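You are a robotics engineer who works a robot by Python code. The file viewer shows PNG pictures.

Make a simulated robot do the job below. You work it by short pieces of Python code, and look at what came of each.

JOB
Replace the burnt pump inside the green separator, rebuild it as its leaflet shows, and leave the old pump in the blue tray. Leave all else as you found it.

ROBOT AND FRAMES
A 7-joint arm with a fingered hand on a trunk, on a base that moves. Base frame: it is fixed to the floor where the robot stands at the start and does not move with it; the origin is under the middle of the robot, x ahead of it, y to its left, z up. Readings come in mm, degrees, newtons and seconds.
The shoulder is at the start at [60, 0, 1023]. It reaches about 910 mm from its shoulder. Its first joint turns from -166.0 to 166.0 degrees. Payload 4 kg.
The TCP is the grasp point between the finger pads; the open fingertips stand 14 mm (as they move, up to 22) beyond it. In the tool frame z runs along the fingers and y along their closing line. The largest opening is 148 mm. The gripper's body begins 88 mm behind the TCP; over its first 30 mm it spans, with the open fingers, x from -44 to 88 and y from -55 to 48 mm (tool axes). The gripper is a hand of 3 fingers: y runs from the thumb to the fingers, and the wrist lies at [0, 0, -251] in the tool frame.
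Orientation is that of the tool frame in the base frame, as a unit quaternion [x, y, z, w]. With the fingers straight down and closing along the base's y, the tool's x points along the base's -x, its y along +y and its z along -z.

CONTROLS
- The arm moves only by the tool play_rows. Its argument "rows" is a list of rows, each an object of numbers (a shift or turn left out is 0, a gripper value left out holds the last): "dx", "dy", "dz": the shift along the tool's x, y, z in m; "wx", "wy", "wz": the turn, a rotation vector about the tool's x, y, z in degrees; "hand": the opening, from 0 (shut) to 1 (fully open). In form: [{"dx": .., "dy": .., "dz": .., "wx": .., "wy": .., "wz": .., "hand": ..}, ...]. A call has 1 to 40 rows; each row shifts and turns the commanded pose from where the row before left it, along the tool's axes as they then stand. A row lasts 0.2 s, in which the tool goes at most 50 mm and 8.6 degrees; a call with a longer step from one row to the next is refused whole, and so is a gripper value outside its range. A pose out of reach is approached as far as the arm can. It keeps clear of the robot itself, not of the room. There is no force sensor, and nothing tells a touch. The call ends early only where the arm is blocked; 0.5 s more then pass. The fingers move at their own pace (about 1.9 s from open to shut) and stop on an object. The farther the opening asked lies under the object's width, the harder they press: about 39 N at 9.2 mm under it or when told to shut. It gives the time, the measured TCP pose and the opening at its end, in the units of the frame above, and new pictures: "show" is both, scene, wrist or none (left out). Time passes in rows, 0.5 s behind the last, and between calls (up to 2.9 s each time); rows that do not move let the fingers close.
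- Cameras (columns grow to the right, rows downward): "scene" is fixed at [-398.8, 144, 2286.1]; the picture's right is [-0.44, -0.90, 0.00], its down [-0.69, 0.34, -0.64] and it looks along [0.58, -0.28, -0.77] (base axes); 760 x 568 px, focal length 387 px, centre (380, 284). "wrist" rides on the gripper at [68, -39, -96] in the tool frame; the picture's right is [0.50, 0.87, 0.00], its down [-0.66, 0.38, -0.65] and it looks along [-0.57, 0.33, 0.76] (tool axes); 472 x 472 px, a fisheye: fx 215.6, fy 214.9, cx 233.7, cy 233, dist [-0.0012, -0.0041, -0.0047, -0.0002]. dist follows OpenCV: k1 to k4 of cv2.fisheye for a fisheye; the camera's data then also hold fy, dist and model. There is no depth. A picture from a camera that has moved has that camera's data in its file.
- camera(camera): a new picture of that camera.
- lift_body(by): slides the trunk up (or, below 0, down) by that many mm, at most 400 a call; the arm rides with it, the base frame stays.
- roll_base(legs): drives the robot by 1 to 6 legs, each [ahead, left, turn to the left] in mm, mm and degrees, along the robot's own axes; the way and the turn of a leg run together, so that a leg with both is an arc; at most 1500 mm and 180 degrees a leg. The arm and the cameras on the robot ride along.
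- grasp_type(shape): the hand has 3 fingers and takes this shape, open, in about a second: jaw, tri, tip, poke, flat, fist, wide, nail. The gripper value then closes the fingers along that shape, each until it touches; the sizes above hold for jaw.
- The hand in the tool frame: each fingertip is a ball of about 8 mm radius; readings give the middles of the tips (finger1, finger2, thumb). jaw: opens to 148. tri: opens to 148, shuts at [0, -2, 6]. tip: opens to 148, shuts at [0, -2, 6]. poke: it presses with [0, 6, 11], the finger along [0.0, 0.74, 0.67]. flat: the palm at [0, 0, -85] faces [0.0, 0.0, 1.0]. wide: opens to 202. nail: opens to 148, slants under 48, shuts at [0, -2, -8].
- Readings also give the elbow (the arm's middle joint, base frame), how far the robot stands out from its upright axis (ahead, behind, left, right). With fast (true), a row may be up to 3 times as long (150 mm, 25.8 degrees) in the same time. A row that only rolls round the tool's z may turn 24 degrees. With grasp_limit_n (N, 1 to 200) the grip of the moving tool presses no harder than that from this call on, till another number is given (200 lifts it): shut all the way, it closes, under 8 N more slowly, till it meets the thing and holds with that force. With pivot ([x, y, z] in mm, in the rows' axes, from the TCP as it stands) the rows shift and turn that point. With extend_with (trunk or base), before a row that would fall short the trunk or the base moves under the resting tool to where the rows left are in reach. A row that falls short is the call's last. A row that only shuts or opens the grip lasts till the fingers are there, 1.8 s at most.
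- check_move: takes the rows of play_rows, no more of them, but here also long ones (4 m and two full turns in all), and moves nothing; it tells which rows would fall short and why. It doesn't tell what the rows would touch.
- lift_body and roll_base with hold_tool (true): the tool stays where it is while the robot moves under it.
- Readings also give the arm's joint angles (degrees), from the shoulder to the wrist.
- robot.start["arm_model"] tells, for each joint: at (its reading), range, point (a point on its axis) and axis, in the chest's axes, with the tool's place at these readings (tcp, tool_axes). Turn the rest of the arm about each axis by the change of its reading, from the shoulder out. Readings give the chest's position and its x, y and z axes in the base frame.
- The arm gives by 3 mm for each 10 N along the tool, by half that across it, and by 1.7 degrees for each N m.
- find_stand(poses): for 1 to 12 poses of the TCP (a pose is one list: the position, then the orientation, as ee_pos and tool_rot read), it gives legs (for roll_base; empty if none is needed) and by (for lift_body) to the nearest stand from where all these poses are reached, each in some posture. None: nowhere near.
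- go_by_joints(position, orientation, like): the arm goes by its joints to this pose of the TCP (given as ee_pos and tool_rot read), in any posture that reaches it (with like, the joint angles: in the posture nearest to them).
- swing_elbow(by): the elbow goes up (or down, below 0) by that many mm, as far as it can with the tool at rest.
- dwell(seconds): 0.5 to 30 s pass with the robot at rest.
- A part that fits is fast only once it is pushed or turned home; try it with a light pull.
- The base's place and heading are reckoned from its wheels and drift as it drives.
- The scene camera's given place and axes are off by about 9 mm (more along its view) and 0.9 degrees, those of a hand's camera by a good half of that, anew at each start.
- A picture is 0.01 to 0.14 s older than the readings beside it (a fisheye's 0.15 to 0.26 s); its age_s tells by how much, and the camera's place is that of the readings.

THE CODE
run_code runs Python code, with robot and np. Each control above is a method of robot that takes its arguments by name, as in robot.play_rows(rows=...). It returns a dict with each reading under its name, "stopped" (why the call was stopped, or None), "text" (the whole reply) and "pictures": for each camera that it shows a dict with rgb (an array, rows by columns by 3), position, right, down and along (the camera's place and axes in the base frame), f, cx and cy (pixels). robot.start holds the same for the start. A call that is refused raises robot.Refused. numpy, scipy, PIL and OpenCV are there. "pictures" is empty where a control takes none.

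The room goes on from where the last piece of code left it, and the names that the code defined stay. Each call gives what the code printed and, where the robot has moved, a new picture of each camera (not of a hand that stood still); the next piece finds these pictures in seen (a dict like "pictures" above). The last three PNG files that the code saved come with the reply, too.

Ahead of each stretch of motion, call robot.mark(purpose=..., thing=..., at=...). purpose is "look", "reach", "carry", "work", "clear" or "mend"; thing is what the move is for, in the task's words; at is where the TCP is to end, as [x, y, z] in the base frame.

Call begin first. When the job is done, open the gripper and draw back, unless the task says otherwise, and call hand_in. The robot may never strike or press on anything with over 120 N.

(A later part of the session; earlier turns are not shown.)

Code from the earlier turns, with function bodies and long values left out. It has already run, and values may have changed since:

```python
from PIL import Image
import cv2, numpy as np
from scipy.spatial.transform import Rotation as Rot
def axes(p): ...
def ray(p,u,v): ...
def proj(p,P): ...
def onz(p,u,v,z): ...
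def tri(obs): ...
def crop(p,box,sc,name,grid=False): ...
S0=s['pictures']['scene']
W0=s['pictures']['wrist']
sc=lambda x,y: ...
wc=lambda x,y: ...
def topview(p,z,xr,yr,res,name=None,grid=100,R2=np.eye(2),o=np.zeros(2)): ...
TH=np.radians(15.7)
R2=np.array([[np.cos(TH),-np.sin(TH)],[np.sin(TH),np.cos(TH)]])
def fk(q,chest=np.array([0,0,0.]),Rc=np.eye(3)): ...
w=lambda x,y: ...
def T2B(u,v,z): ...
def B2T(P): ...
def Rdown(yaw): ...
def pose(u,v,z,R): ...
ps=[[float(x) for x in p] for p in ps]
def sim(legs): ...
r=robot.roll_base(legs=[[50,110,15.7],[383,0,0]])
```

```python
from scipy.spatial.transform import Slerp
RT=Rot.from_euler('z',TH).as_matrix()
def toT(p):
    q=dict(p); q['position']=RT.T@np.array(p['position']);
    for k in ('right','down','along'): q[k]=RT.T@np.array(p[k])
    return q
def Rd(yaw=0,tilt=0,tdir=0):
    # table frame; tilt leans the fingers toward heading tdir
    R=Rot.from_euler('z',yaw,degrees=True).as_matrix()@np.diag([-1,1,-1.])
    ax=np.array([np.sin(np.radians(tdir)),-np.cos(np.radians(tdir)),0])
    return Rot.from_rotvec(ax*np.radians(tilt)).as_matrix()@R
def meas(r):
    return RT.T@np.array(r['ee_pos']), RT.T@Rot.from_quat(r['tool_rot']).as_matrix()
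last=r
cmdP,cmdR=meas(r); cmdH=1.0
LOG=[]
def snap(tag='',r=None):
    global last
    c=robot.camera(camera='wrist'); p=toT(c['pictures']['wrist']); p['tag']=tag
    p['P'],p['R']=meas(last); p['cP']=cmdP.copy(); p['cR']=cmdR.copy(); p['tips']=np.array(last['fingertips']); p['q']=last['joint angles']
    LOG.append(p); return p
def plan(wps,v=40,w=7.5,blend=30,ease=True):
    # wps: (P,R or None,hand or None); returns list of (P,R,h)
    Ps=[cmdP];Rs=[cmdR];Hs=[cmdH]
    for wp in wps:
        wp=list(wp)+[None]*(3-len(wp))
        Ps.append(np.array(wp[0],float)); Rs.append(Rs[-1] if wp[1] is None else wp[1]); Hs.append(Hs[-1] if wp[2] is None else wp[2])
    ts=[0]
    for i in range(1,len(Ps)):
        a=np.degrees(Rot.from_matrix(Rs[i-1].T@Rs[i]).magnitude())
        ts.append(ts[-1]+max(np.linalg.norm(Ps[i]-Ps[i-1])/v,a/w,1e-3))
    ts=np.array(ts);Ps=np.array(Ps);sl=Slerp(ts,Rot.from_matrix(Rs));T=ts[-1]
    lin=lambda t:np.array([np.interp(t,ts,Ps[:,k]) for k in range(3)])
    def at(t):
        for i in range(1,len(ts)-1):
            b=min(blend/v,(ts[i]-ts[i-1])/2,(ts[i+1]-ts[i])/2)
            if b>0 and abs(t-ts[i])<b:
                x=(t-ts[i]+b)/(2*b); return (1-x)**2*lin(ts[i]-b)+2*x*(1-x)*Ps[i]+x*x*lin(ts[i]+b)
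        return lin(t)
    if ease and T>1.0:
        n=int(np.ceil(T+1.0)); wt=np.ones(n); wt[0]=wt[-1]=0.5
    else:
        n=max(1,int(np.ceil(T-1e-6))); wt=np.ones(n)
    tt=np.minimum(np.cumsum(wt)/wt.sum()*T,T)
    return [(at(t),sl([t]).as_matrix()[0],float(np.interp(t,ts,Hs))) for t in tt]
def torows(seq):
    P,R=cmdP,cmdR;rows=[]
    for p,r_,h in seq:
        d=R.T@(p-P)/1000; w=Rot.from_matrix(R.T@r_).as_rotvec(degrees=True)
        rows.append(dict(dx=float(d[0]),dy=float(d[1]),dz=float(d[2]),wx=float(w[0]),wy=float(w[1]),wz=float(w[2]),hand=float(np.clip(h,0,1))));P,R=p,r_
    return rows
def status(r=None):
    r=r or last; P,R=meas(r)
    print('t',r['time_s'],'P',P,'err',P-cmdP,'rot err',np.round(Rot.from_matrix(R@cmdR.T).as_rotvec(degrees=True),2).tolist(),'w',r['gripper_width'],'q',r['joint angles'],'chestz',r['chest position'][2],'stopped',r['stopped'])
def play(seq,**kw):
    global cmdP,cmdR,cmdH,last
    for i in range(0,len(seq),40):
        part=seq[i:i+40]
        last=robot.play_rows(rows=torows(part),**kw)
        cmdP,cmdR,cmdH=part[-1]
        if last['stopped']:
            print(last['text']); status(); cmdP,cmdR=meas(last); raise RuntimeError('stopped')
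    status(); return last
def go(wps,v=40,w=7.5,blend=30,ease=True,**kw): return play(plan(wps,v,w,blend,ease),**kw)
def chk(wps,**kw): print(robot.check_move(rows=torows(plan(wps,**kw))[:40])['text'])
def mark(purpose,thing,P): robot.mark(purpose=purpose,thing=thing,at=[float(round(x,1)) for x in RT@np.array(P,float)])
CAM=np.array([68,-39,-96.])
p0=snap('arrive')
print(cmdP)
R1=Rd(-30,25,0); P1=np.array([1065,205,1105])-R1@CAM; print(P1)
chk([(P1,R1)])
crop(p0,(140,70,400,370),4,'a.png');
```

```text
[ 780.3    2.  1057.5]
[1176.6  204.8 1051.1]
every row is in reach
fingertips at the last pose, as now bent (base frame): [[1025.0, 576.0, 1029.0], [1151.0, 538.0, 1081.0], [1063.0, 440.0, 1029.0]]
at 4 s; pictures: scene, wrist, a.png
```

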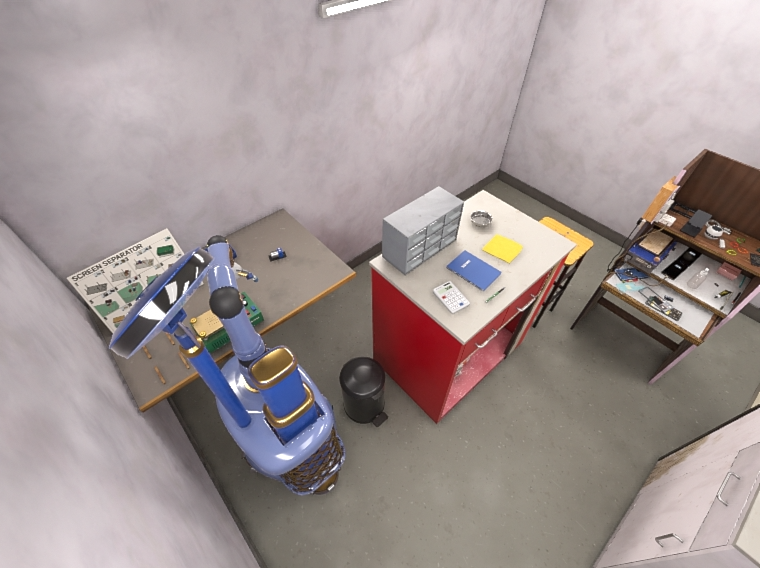

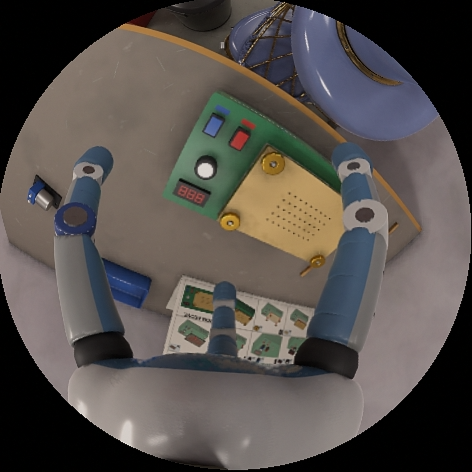

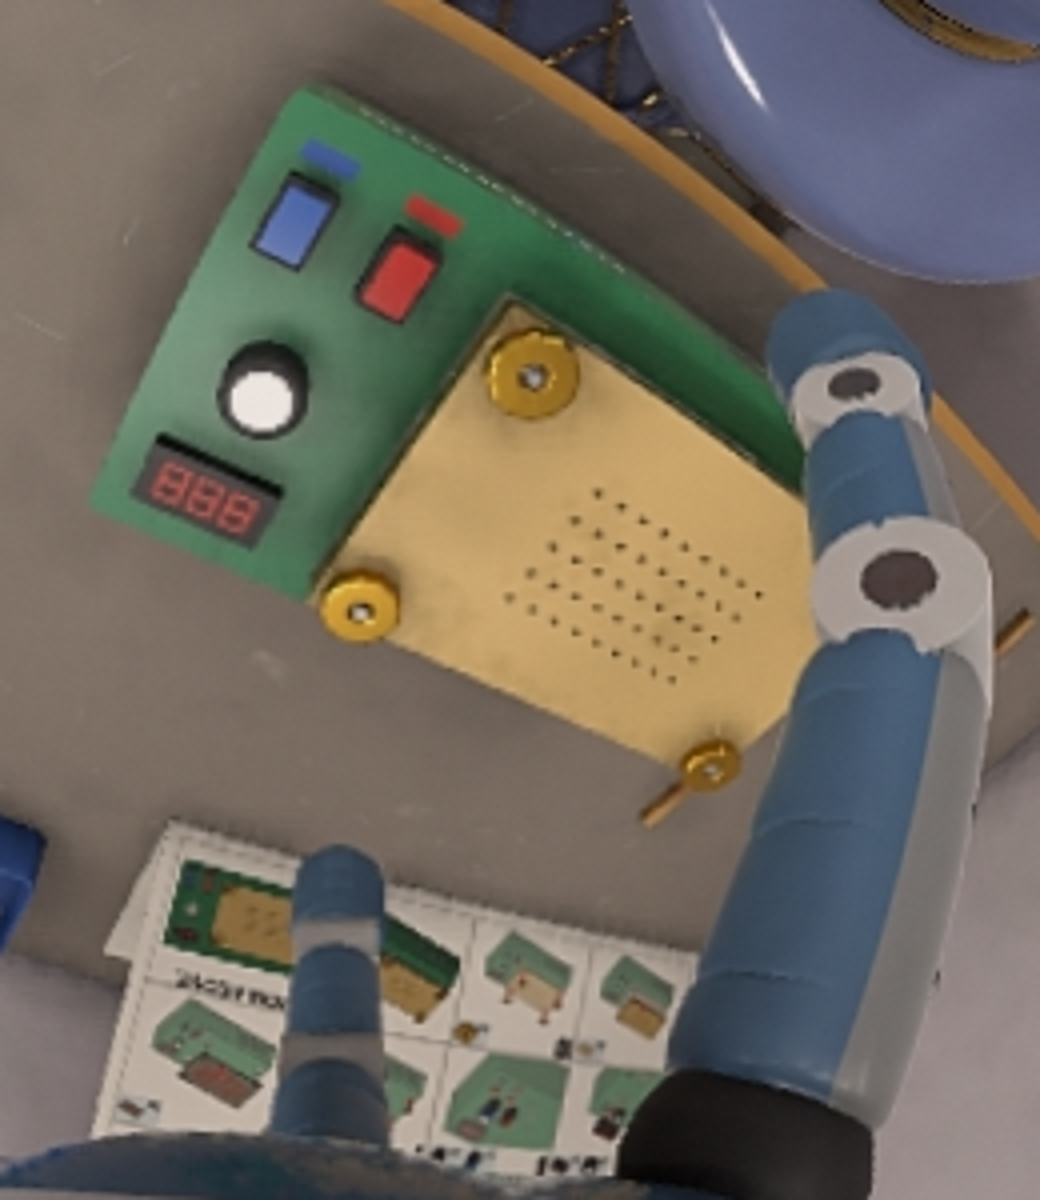

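```python
S0T=toT(S0)
a=lambda x,y:(140+x/4-.5,70+y/4-.5)
print('leaf corner',tri([(S0T,*sc(768,466)),(p0,*a(172,820))]))
print('nut FR',tri([(S0T,*sc(935,617)),(p0,*a(533,378))]))
print('nut BR',tri([(S0T,*sc(888,555)),(p0,*a(360,612))]))
print('nut BL',tri([(S0T,*sc(716,651)),(p0,*a(710,768))]))
print('pump',tri([(S0T,*sc(1140,325)),(p0,42,194)]))
for z in (1050,1075,1100): print(onz(S0T,*sc(583,190),z),onz(S0T,*sc(84,440),z))
print(onz(S0T,*sc(768,466),820),onz(S0T,*sc(330,730),820))
R1=Rd(-30,22,0); P1=np.array([1068,290,1095])-R1@CAM; print(P1,[P1+R1@t for t in p0['tips']])
```

```text
leaf corner (array([1199.9,   75.6,  781.6]), [array([0., 0.]), array([-0.,  0.])])
nut FR (array([777.3,  54.6, 935.6]), [array([2.6, 0.6]), array([2.8, 9.3])])
nut BR (array([885.7,  55.5, 915.1]), [array([1.2, 1. ]), array([-0.4,  4.6])])
nut BL (array([873.8, 215.9, 931. ]), [array([1.1, 1.2]), array([-0.9,  3.9])])
pump (array([ 987.5, -265.2,  912.5]), [array([0.6, 0.6]), array([-0.5,  2.3])])
[1363.6   84.7 1050. ] [1335.3  524.9 1050. ]
[1329.1   88.  1075. ] [1301.3  519.3 1075. ]
[1294.5   91.3 1100. ] [1267.3  513.7 1100. ]
[1160.7   79.9  820. ] [1130.2  507.4  820. ]
[1176.6  289.8 1035.4] [array([1141.1,  360.8, 1014.4]), array([1254.4,  289.4, 1060.8]), array([1140.9,  218.6, 1013.7])]
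at 4 s; pictures: none, as the robot has not moved
```

```python
R1=Rd(-30,18,0); P1=np.array([1062,290,1090])-R1@CAM; print(P1,[P1+R1@t for t in p0['tips']])
mark('look','leaflet',P1)
go([(P1,R1)])
p1=snap('leaf')
def planeview(p,O,ex,ey,wr,hr,res,name=None):
    xs=np.arange(wr[0],wr[1],res);ys=np.arange(hr[1],hr[0],-res);X,Y=np.meshgrid(xs,ys)
    uv=proj(p,np.array(O)+X[...,None]*np.array(ex)+Y[...,None]*np.array(ey)).astype(np.float32)
    im=cv2.remap(p['rgb'],uv[...,0],uv[...,1],cv2.INTER_LANCZOS4)
    if name: Image.fromarray(im).save(name)
    return im
LO=np.array([1130,507,820.]);lex=np.array([30.5,-427.5,0]);lex/=np.linalg.norm(lex);ley=np.array([171,12,255.]);ley/=np.linalg.norm(ley)
planeview(p1,LO,lex,ley,(-20,450),(-20,330),0.3,'a.png');
```

```text
[1166.2  289.8 1022.9] [array([1129.3,  360.8, 1004.5]), array([1245.6,  289.4, 1042.9]), array([1129.1,  218.6, 1003.8])]
t 7.2 P [1166.1  289.9 1022.6] err [-0.1  0.1 -0.3] rot err [0.08, -0.15, 0.12] w 147.9 q [-15.9, 57.2, 8.3, 24.1, -12.9, 81.7, -40.9] chestz 1022.1 stopped None
at 7 s; pictures: scene, wrist, a.png
```

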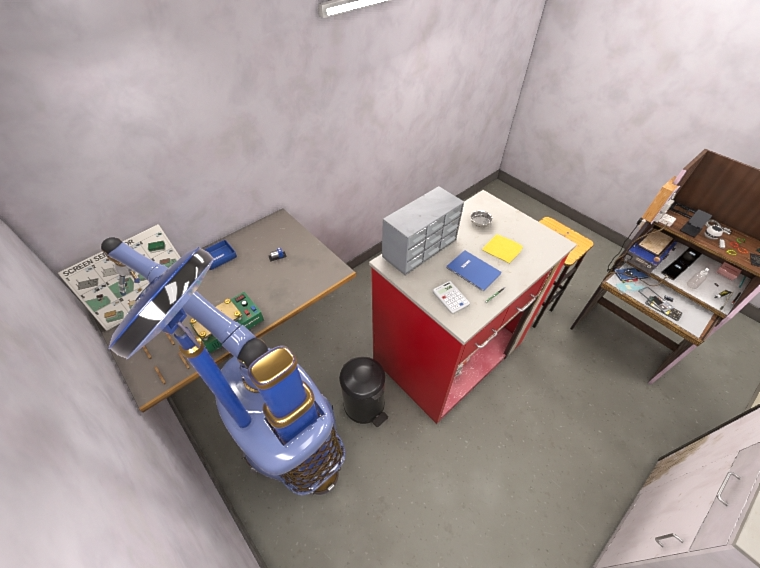

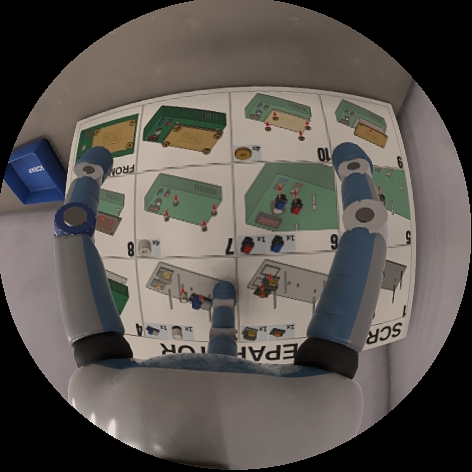

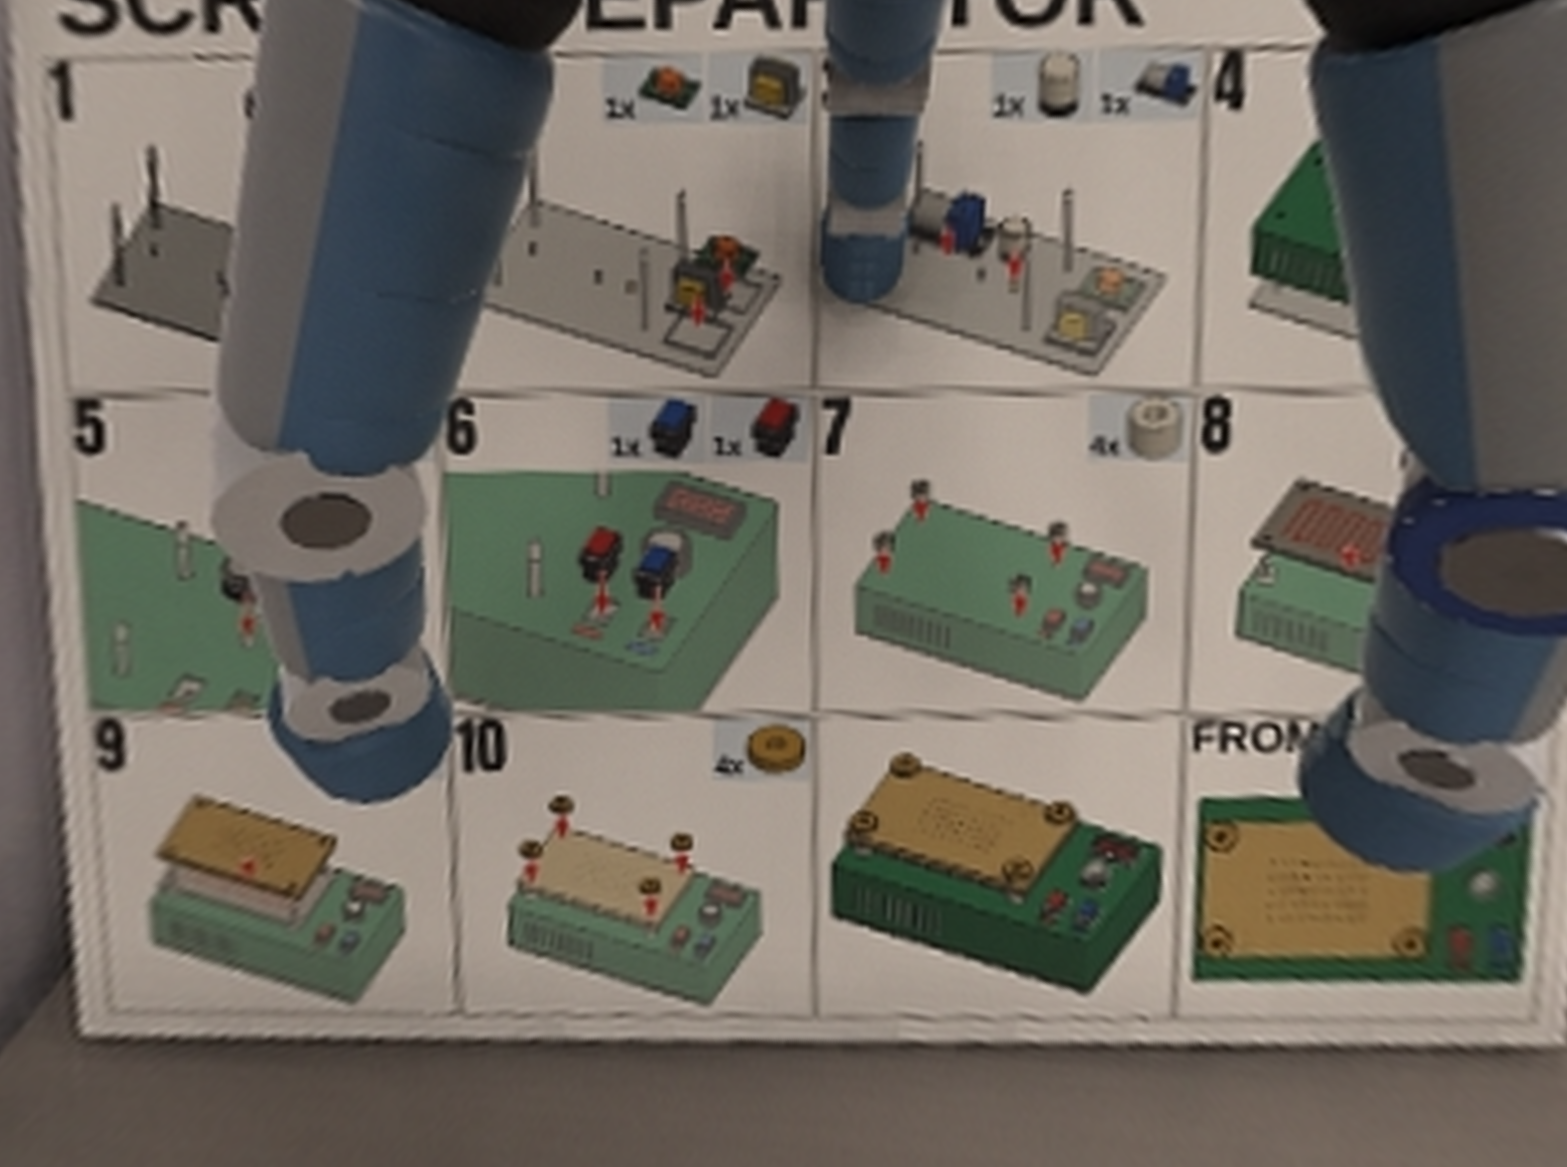

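```python
S1=seen['scene']; S1T=toT(S1)
A=crop(S0,(40,210,240,350),6,'a.png');B=crop(S1,(40,210,240,350),6,'b.png')
crop(p1,(0,60,472,380),3.2,'c.png');
```

```text
at 7 s; pictures: a.png, b.png, c.png
```

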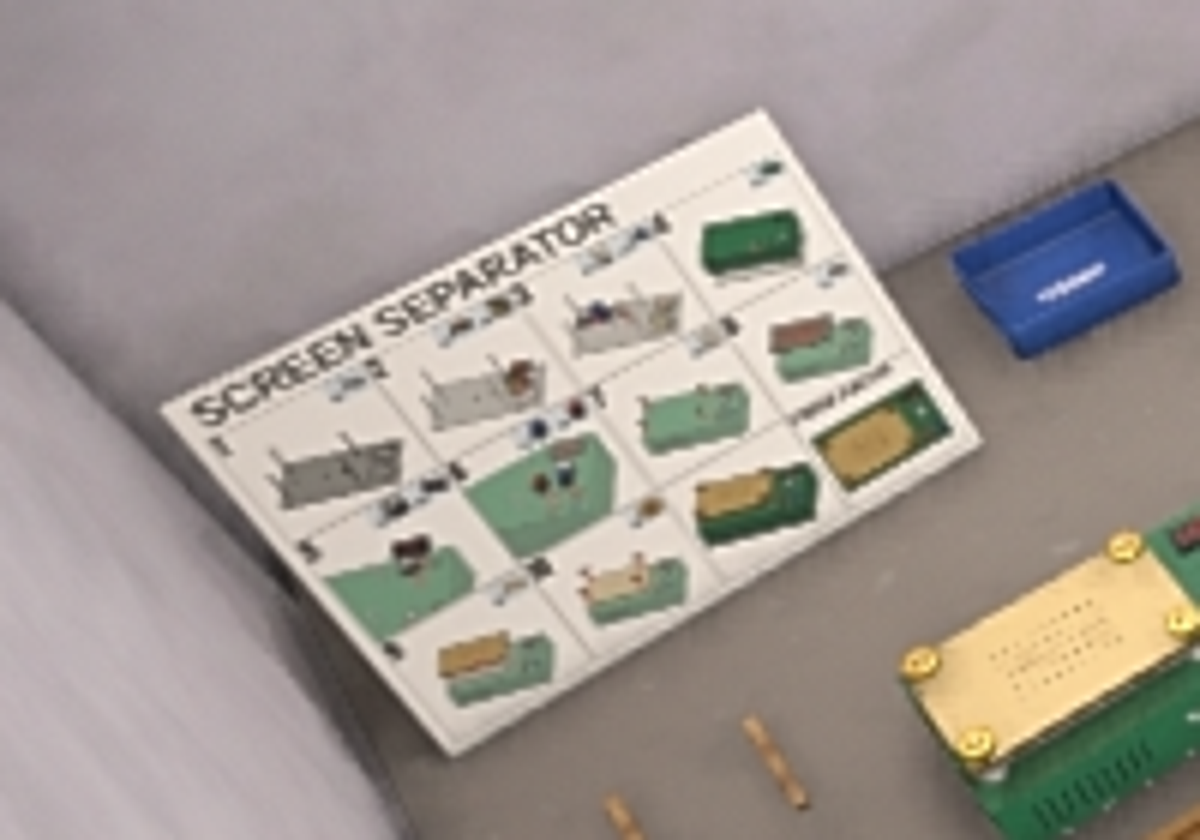

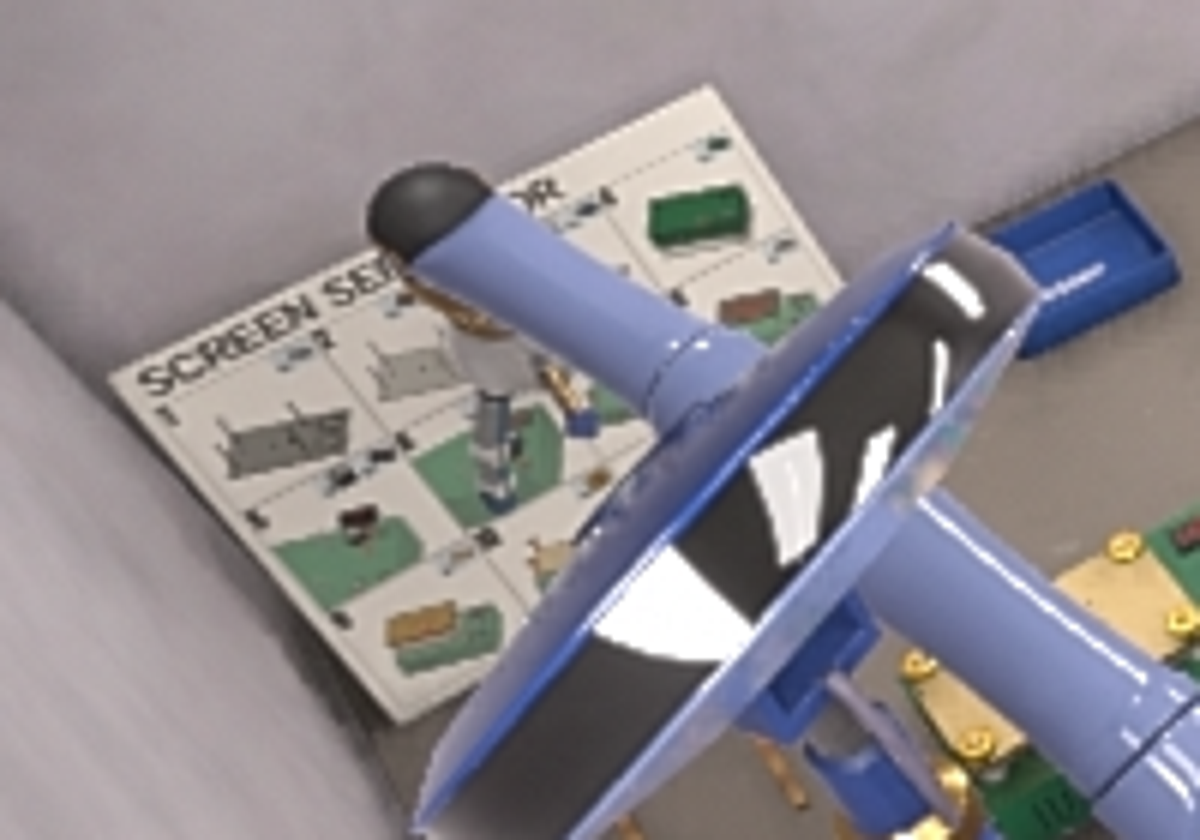

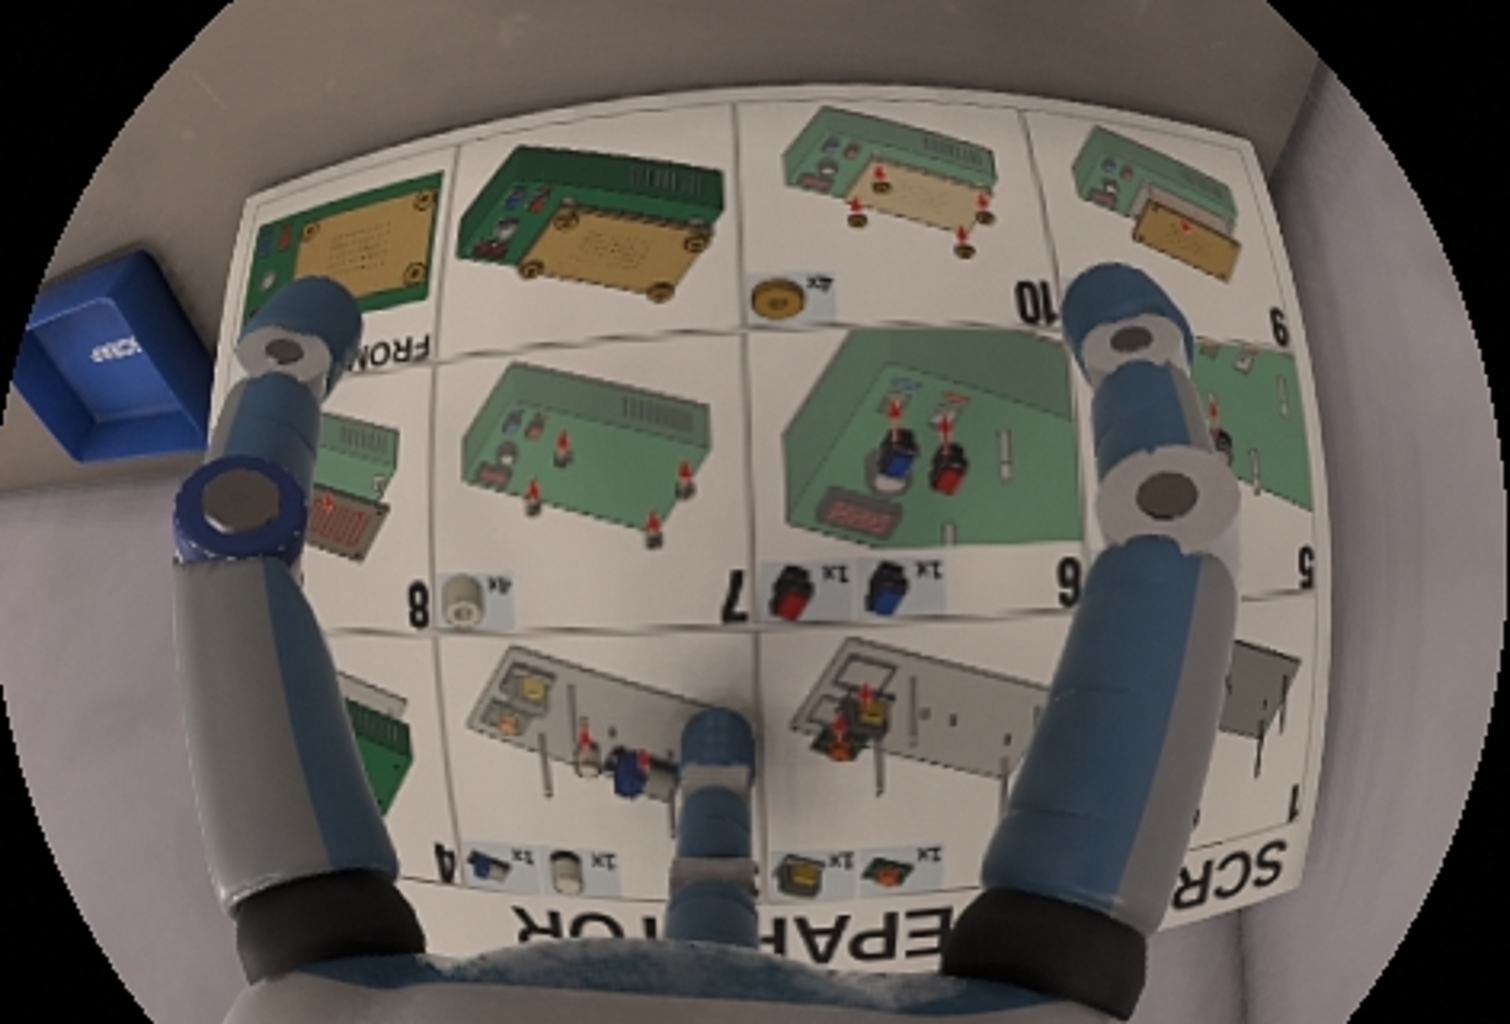

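```python
k=lambda x,y:(40+x/6-.5,210+y/6-.5)
c=lambda x,y:(x/3.2-.5,60+y/3.2-.5)
print('BL',onz(S0T,*k(453,757),820),onz(S0T,*k(398,725),820))
print('BL tri',tri([(S0T,*k(398,725)),(p1,*c(1252,140))]))
print('TL tri',tri([(S0T,*k(107,377)),(p1,*c(1298,890))]))
for z in (1100,1150):
    print(z,'TL',onz(S0T,*k(160,407),z),onz(S0T,*k(107,377),z),'TR',onz(S0T,*k(763,108),z),onz(S0T,*k(708,85),z))
print('wrist BL,BR',onz(p1,*c(1252,140),820),onz(p1,*c(245,198),820),'old BR',onz(p0,*a(172,820),820))
print('tray',tri([(S0T,*k(1020,355)),(p1,*c(143,250))]))
crop(p0,(90,250,330,370),5,'a.png');
crop(W0,(200,320,320,380),10,'b.png');
```

```text
BL [1130.8  509.3  820. ] [1187.3  530.6  820. ]
BL tri (array([1149.3,  516.7,  840.2]), [array([3.6, 1.1]), array([5.5, 8.6])])
TL tri (array([1312.4,  530.1, 1109.2]), [array([ 0.1, -0.5]), array([ 1. , -1.2])])
1100 TL [1268.7  513.8 1100. ] [1322.4  533.4 1100. ] TR [1292.8   89.3 1100. ] [1346.5  110.3 1100. ]
1150 TL [1200.7  502.5 1150. ] [1252.1  521.3 1150. ] TR [1223.8   96.  1150. ] [1275.2  116.1 1150. ]
wrist BL,BR [1145.4  517.8  820. ] [1176.5   46.1  820. ] old BR [1149.5   64.2  820. ]
tray (array([1161.3,   24.2,  878.1]), [array([0.1, 0.5]), array([-0.6,  1.8])])
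at 7 s; pictures: a.png, b.png
```

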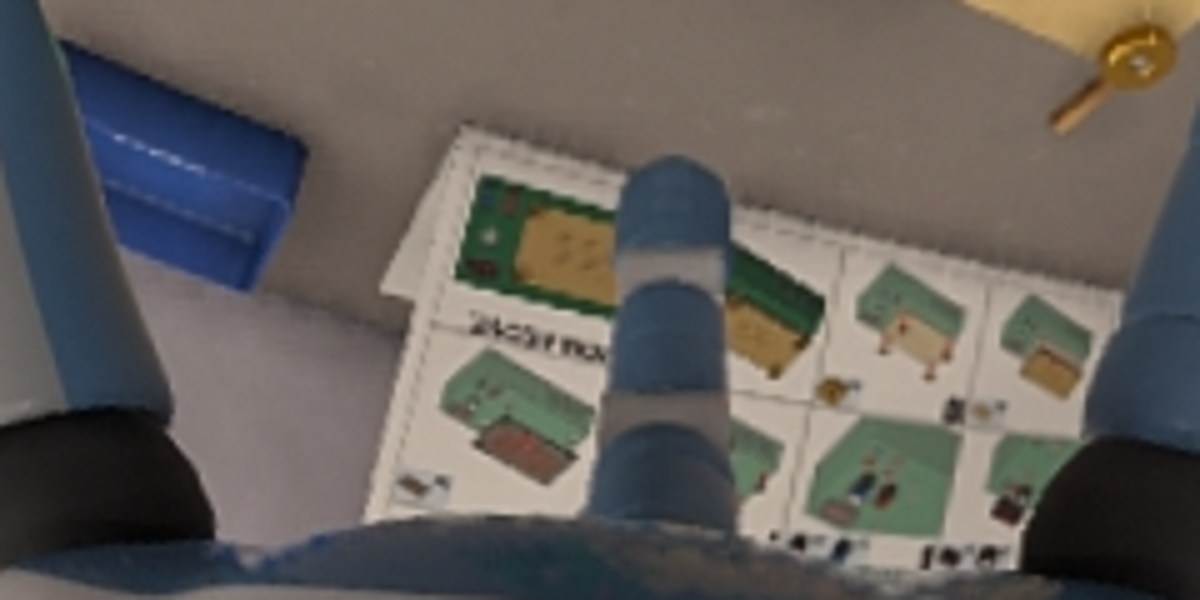

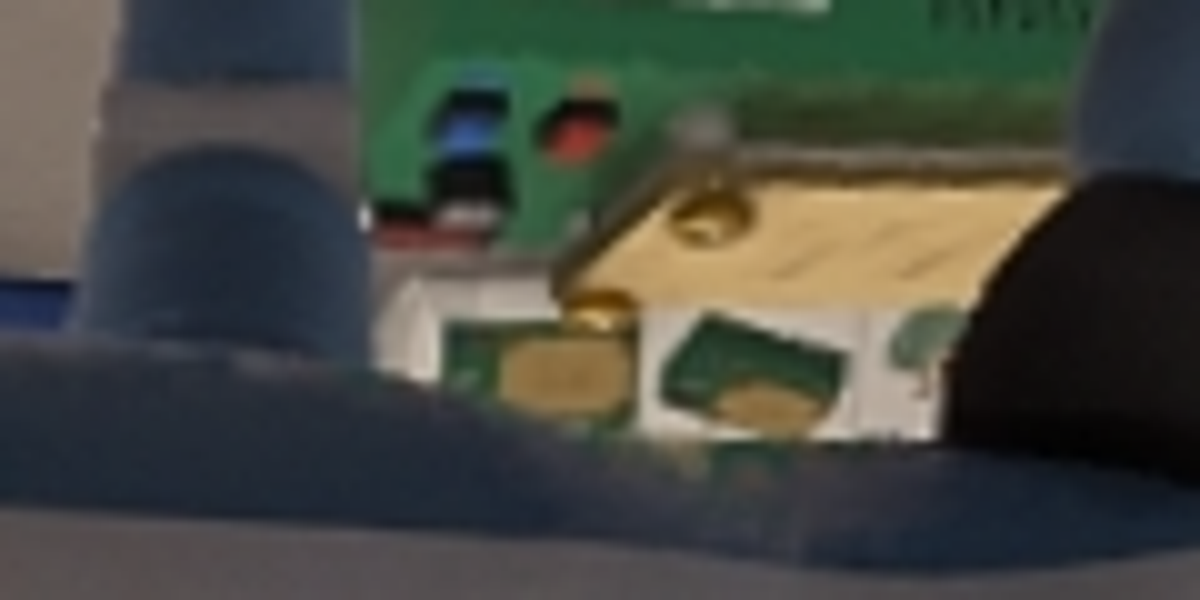

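```python
from scipy.optimize import least_squares
# sheet coords as fractions; fit with W fixed
def sheet(x,W,H):
    O=x[:3];R=Rot.from_euler('zyx',x[3:6],degrees=True).as_matrix()
    R=Rot.from_euler('z',x[3],degrees=True).as_matrix()@Rot.from_euler('y',x[4],degrees=True).as_matrix()@Rot.from_euler('x',x[5],degrees=True).as_matrix()
    return lambda a,b:O+R@np.array([0,-a,b])
old=[((0,0),k(453,757)),((1,0),k(985,441)),((0,1),k(160,407)),((1,1),k(763,108))]
new=[((0,0),k(398,725)),((0,1),k(107,377)),((1,1),k(708,85))]
def f(x):
    F=sheet(np.array([x[0],x[1],820,x[2],x[3],0]),0,0)
    return np.concatenate([proj(S0T,F(a*x[4],b*x[5]))-uv for (a,b),uv in old])
o=least_squares(f,[1130,510,4,25,428,310]);print('old',o.x,o.fun);W_,H_=o.x[4:]
# wrist: corners + grid
g=[((0,0),c(1252,140)),((1,0),c(245,198)),((0,1),c(1298,890))]
def f(x):
    F=sheet(x,0,0)
    return np.concatenate([proj(p1,F(a*W_,b*H_))-uv for (a,b),uv in g])
o2=least_squares(f,[1160,510,820,4,25,0]);print('wrist now',o2.x,o2.fun)
F=sheet(o2.x,0,0);n=np.cross(F(1,0)-F(0,0),F(0,1)-F(0,0));print('tip dist',[(p1['P']+p1['R']@t-F(0,0))@n for t in p1['tips']])
planeview(p1,F(0,0),F(1,0)-F(0,0),F(0,1)-F(0,0),(-20,450),(-20,340),0.4,'a.png');
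F0=sheet(np.array([*o.x[:2],820,*o.x[2:4],0]),0,0)
planeview(S0T,F0(0,0),F0(1,0)-F0(0,0),F0(0,1)-F0(0,0),(-20,450),(-20,340),0.4,'b.png');
```

```text
old [1131.6  508.9    3.3   31.5  431.3  307.9] [ 0.  -0.2  0.1  0.1 -0.1  0.1 -0.1  0.1]
wrist now [1138.4  498.4  842.9    3.6   30.2   -0.2] [ 0. -0. -0. -0. -0.  0.]
tip dist [np.float64(96.73348565615528), np.float64(19.568211243205674), np.float64(103.90924956785639)]
at 7 s; pictures: a.png, b.png
```

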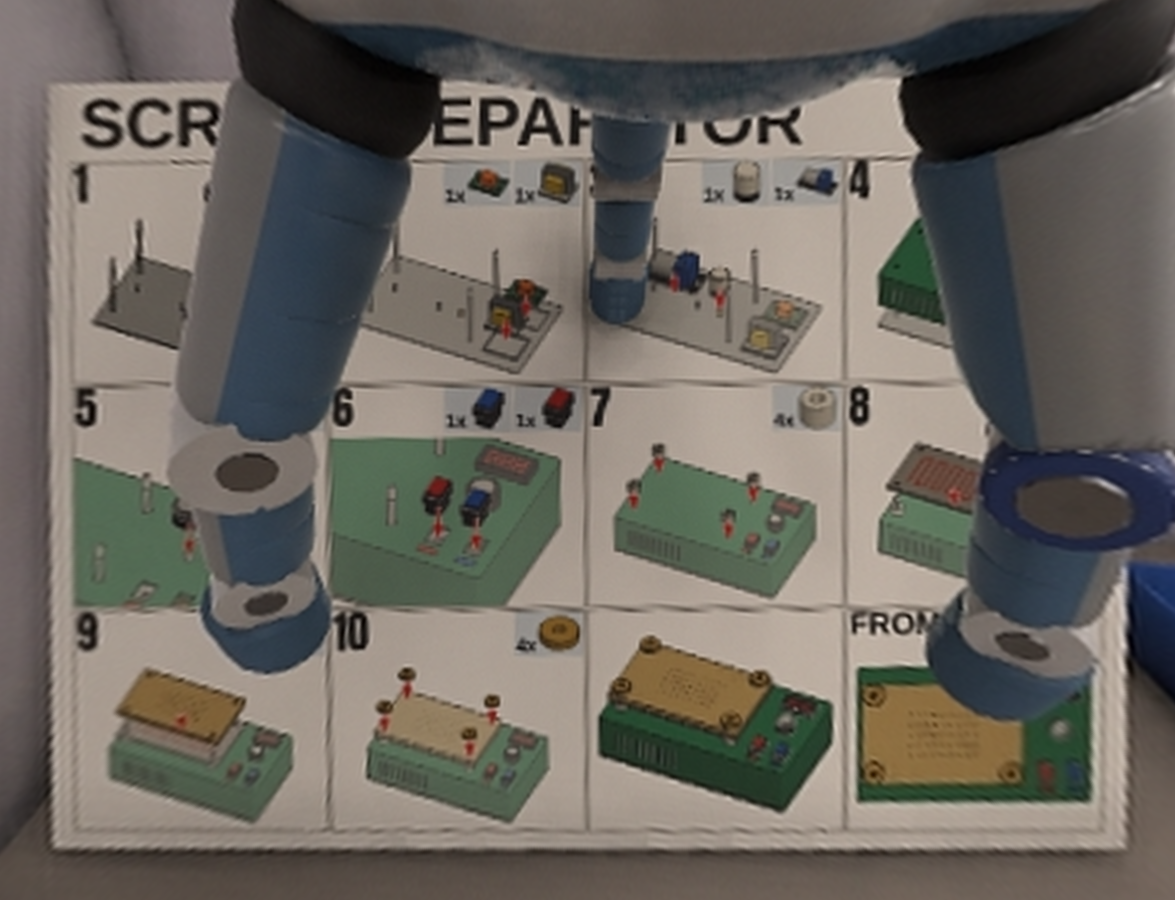

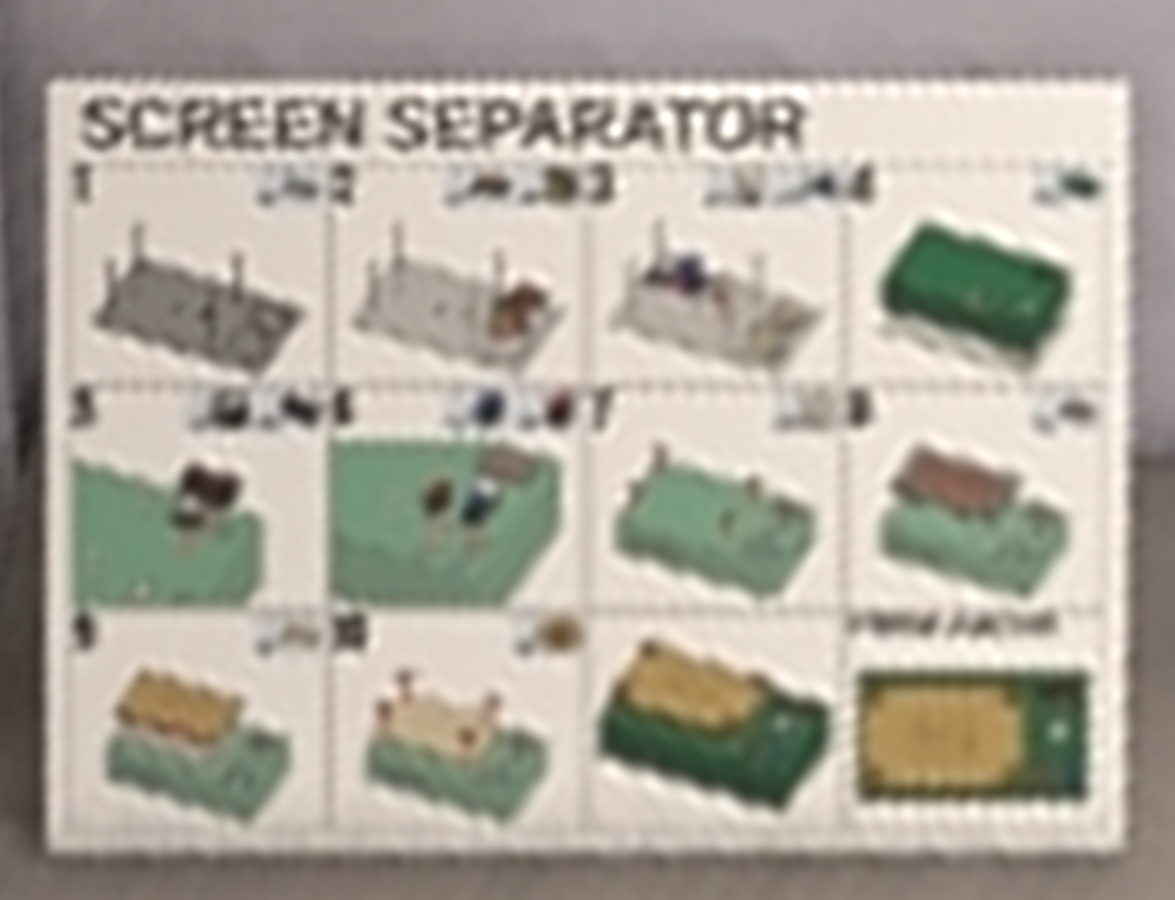

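```python
def avg(p,n=6):
    ims=[p['rgb'].astype(float)]+[robot.camera(camera='wrist')['pictures']['wrist']['rgb'].astype(float) for _ in range(n-1)]
    p['rgb']=np.clip(np.mean(ims,0),0,255).round().astype(np.uint8); return p
avg(p1)
e=lambda x,y:(90+x/5-.5,250+y/5-.5)
for z in (835,845,855):
    print(z,'old BR',onz(p0,*e(465,125),z),'foot rear',onz(p0,*e(380,292),z),'back edge p0',onz(p0,*e(330,308),z),'p1',onz(p1,*c(20,490),z),onz(p1,*c(150,478),z),'left edge',onz(p1,*c(1310,75),z))
    print('   tray corner',onz(p0,*e(300,140),z),onz(p1,*c(143,250),z),'scene',onz(S0T,*k(1020,355),z),'back edge',onz(S0T,*k(900,268),z))
def tv(p,z,ur,vr,res,name=None,grid=50): return topview(p,z,ur,vr,res,name,grid)
tv(p0,845,(650,1450),(-450,600),0.8,'a.png');tv(p1,845,(650,1450),(-450,600),0.8,'b.png');tv(S0T,845,(650,1450),(-450,600),0.8,'c.png');
```

```text
835 old BR [1129.9   59.7  835. ] foot rear [1326.9   70.7  835. ] back edge p0 [1372.5   47.8  835. ] p1 [1362.8 -426.2  835. ] [1369.2 -182.4  835. ] left edge [1097.6  523.1  835. ]
   tray corner [1192.3  -11.7  835. ] [1178.3  -25.6  835. ] scene [1211.2   16.1  835. ] back edge [1376.2   47.9  835. ]
845 old BR [1116.9   56.7  845. ] foot rear [1307.7   67.3  845. ] back edge p0 [1351.9   45.2  845. ] p1 [1351.  -398.2  845. ] [1357.2 -163.9  845. ] left edge [1096.2  514.   845. ]
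   tray corner [1177.3  -12.5  845. ] [1173.8  -13.3  845. ] scene [1200.5   17.7  845. ] back edge [1364.3   49.3  845. ]
855 old BR [1103.8   53.7  855. ] foot rear [1288.5   64.   855. ] back edge p0 [1331.2   42.6  855. ] p1 [1339.3 -370.1  855. ] [1345.1 -145.4  855. ] left edge [1094.8  504.8  855. ]
   tray corner [1162.3  -13.2  855. ] [1169.2   -0.9  855. ] scene [1189.8   19.3  855. ] back edge [1352.5   50.6  855. ]
at 7 s; pictures: a.png, b.png, c.png
```

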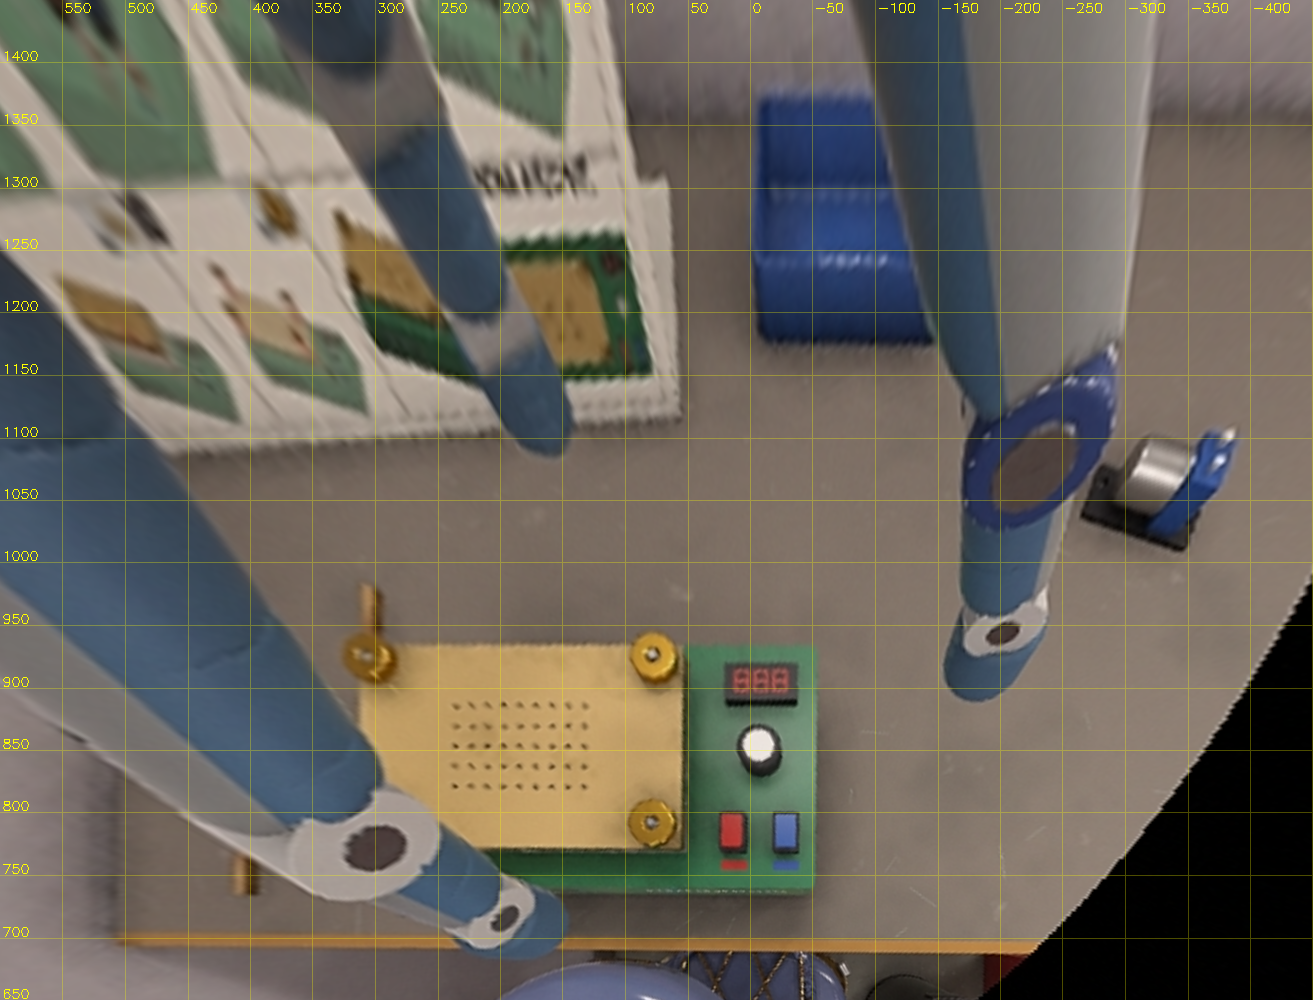

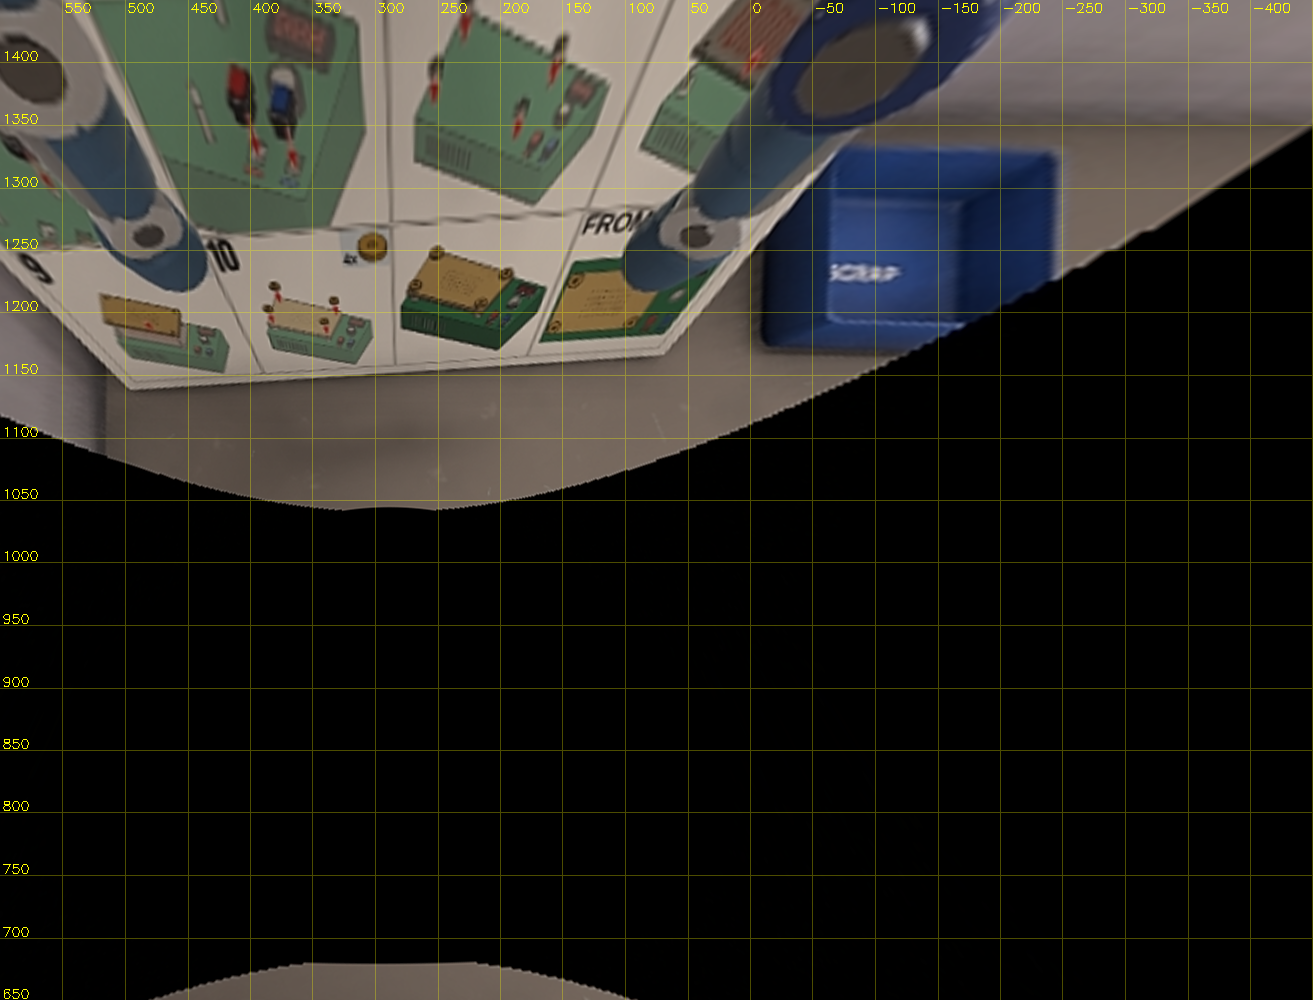

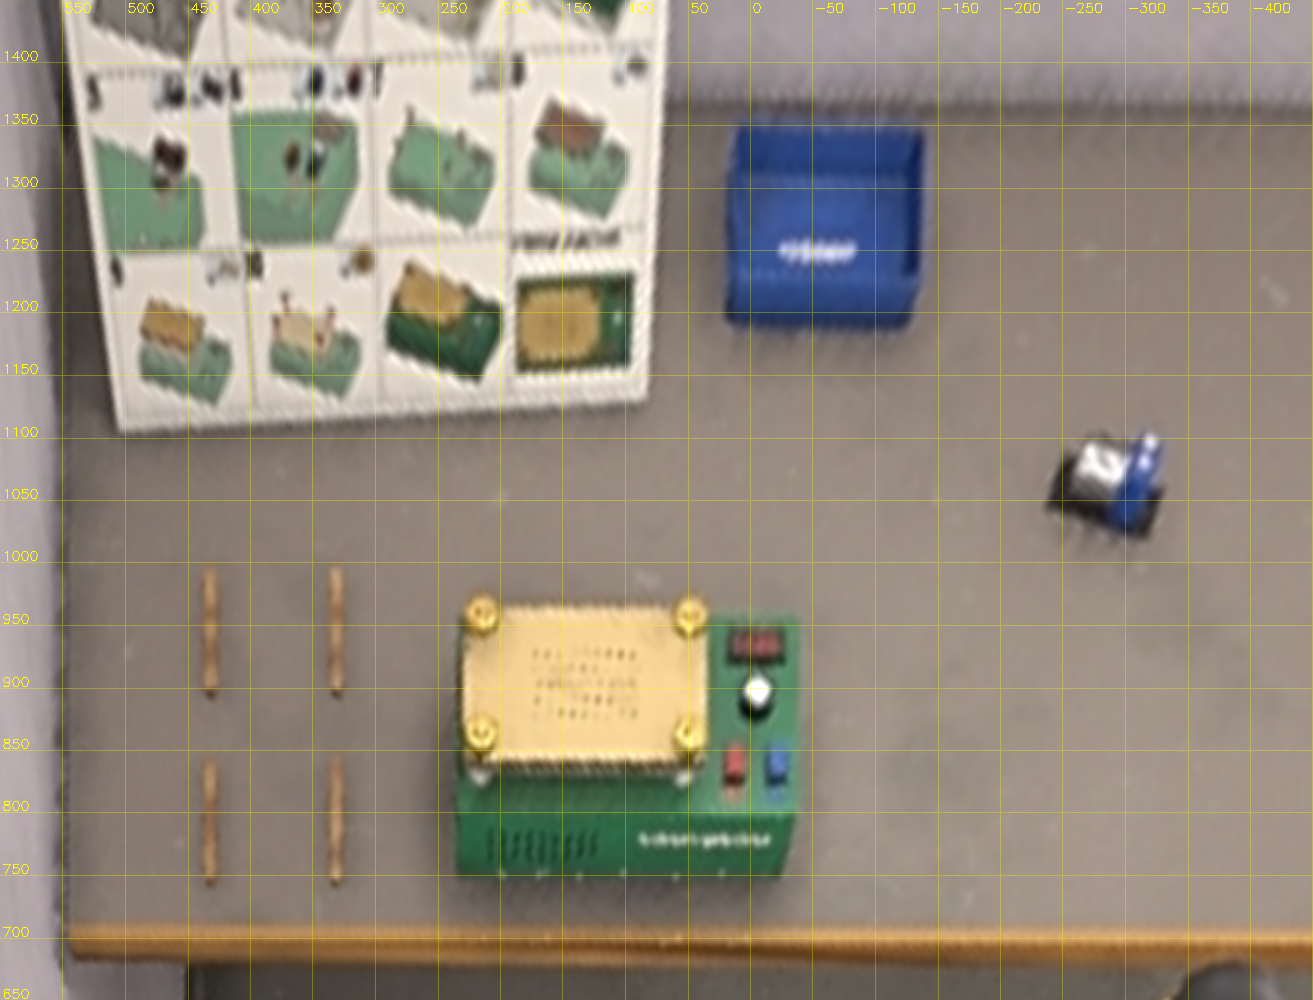

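```python
TZ=845.
F2=np.array([-70.9,40.9,6.])
R2h=Rd(-30,37,0); Ph=np.array([1280,290,1150])-R2h@F2; print(Ph)
mark('mend','leaflet (pushed back by a finger)',Ph)
last=robot.lift_body(by=100); cmdP=cmdP+[0,0,100]; status()
go([(Ph,R2h)],v=30,w=6)
p2=avg(snap('hook'),4)
crop(p2,(100,100,372,372),4,'a.png');
```

```text
[1211.   290.  1105.5]
t 9.0 P [1168.4  289.8 1121.4] err [ 2.2  0.1 -1.5] rot err [-0.04, -0.1, 0.22] w 147.8 q [-15.9, 57.6, 8.6, 23.1, -13.2, 82.3, -41.1] chestz 1122.1 stopped None
t 10.5 P [1211.3  290.8 1106.2] err [0.3 0.7 0.7] rot err [0.12, -0.04, 0.29] w 147.8 q [-16.8, 45.3, 3.6, 56.0, -19.3, 44.5, -32.0] chestz 1122.1 stopped None
at 11 s; pictures: scene, wrist, a.png
```

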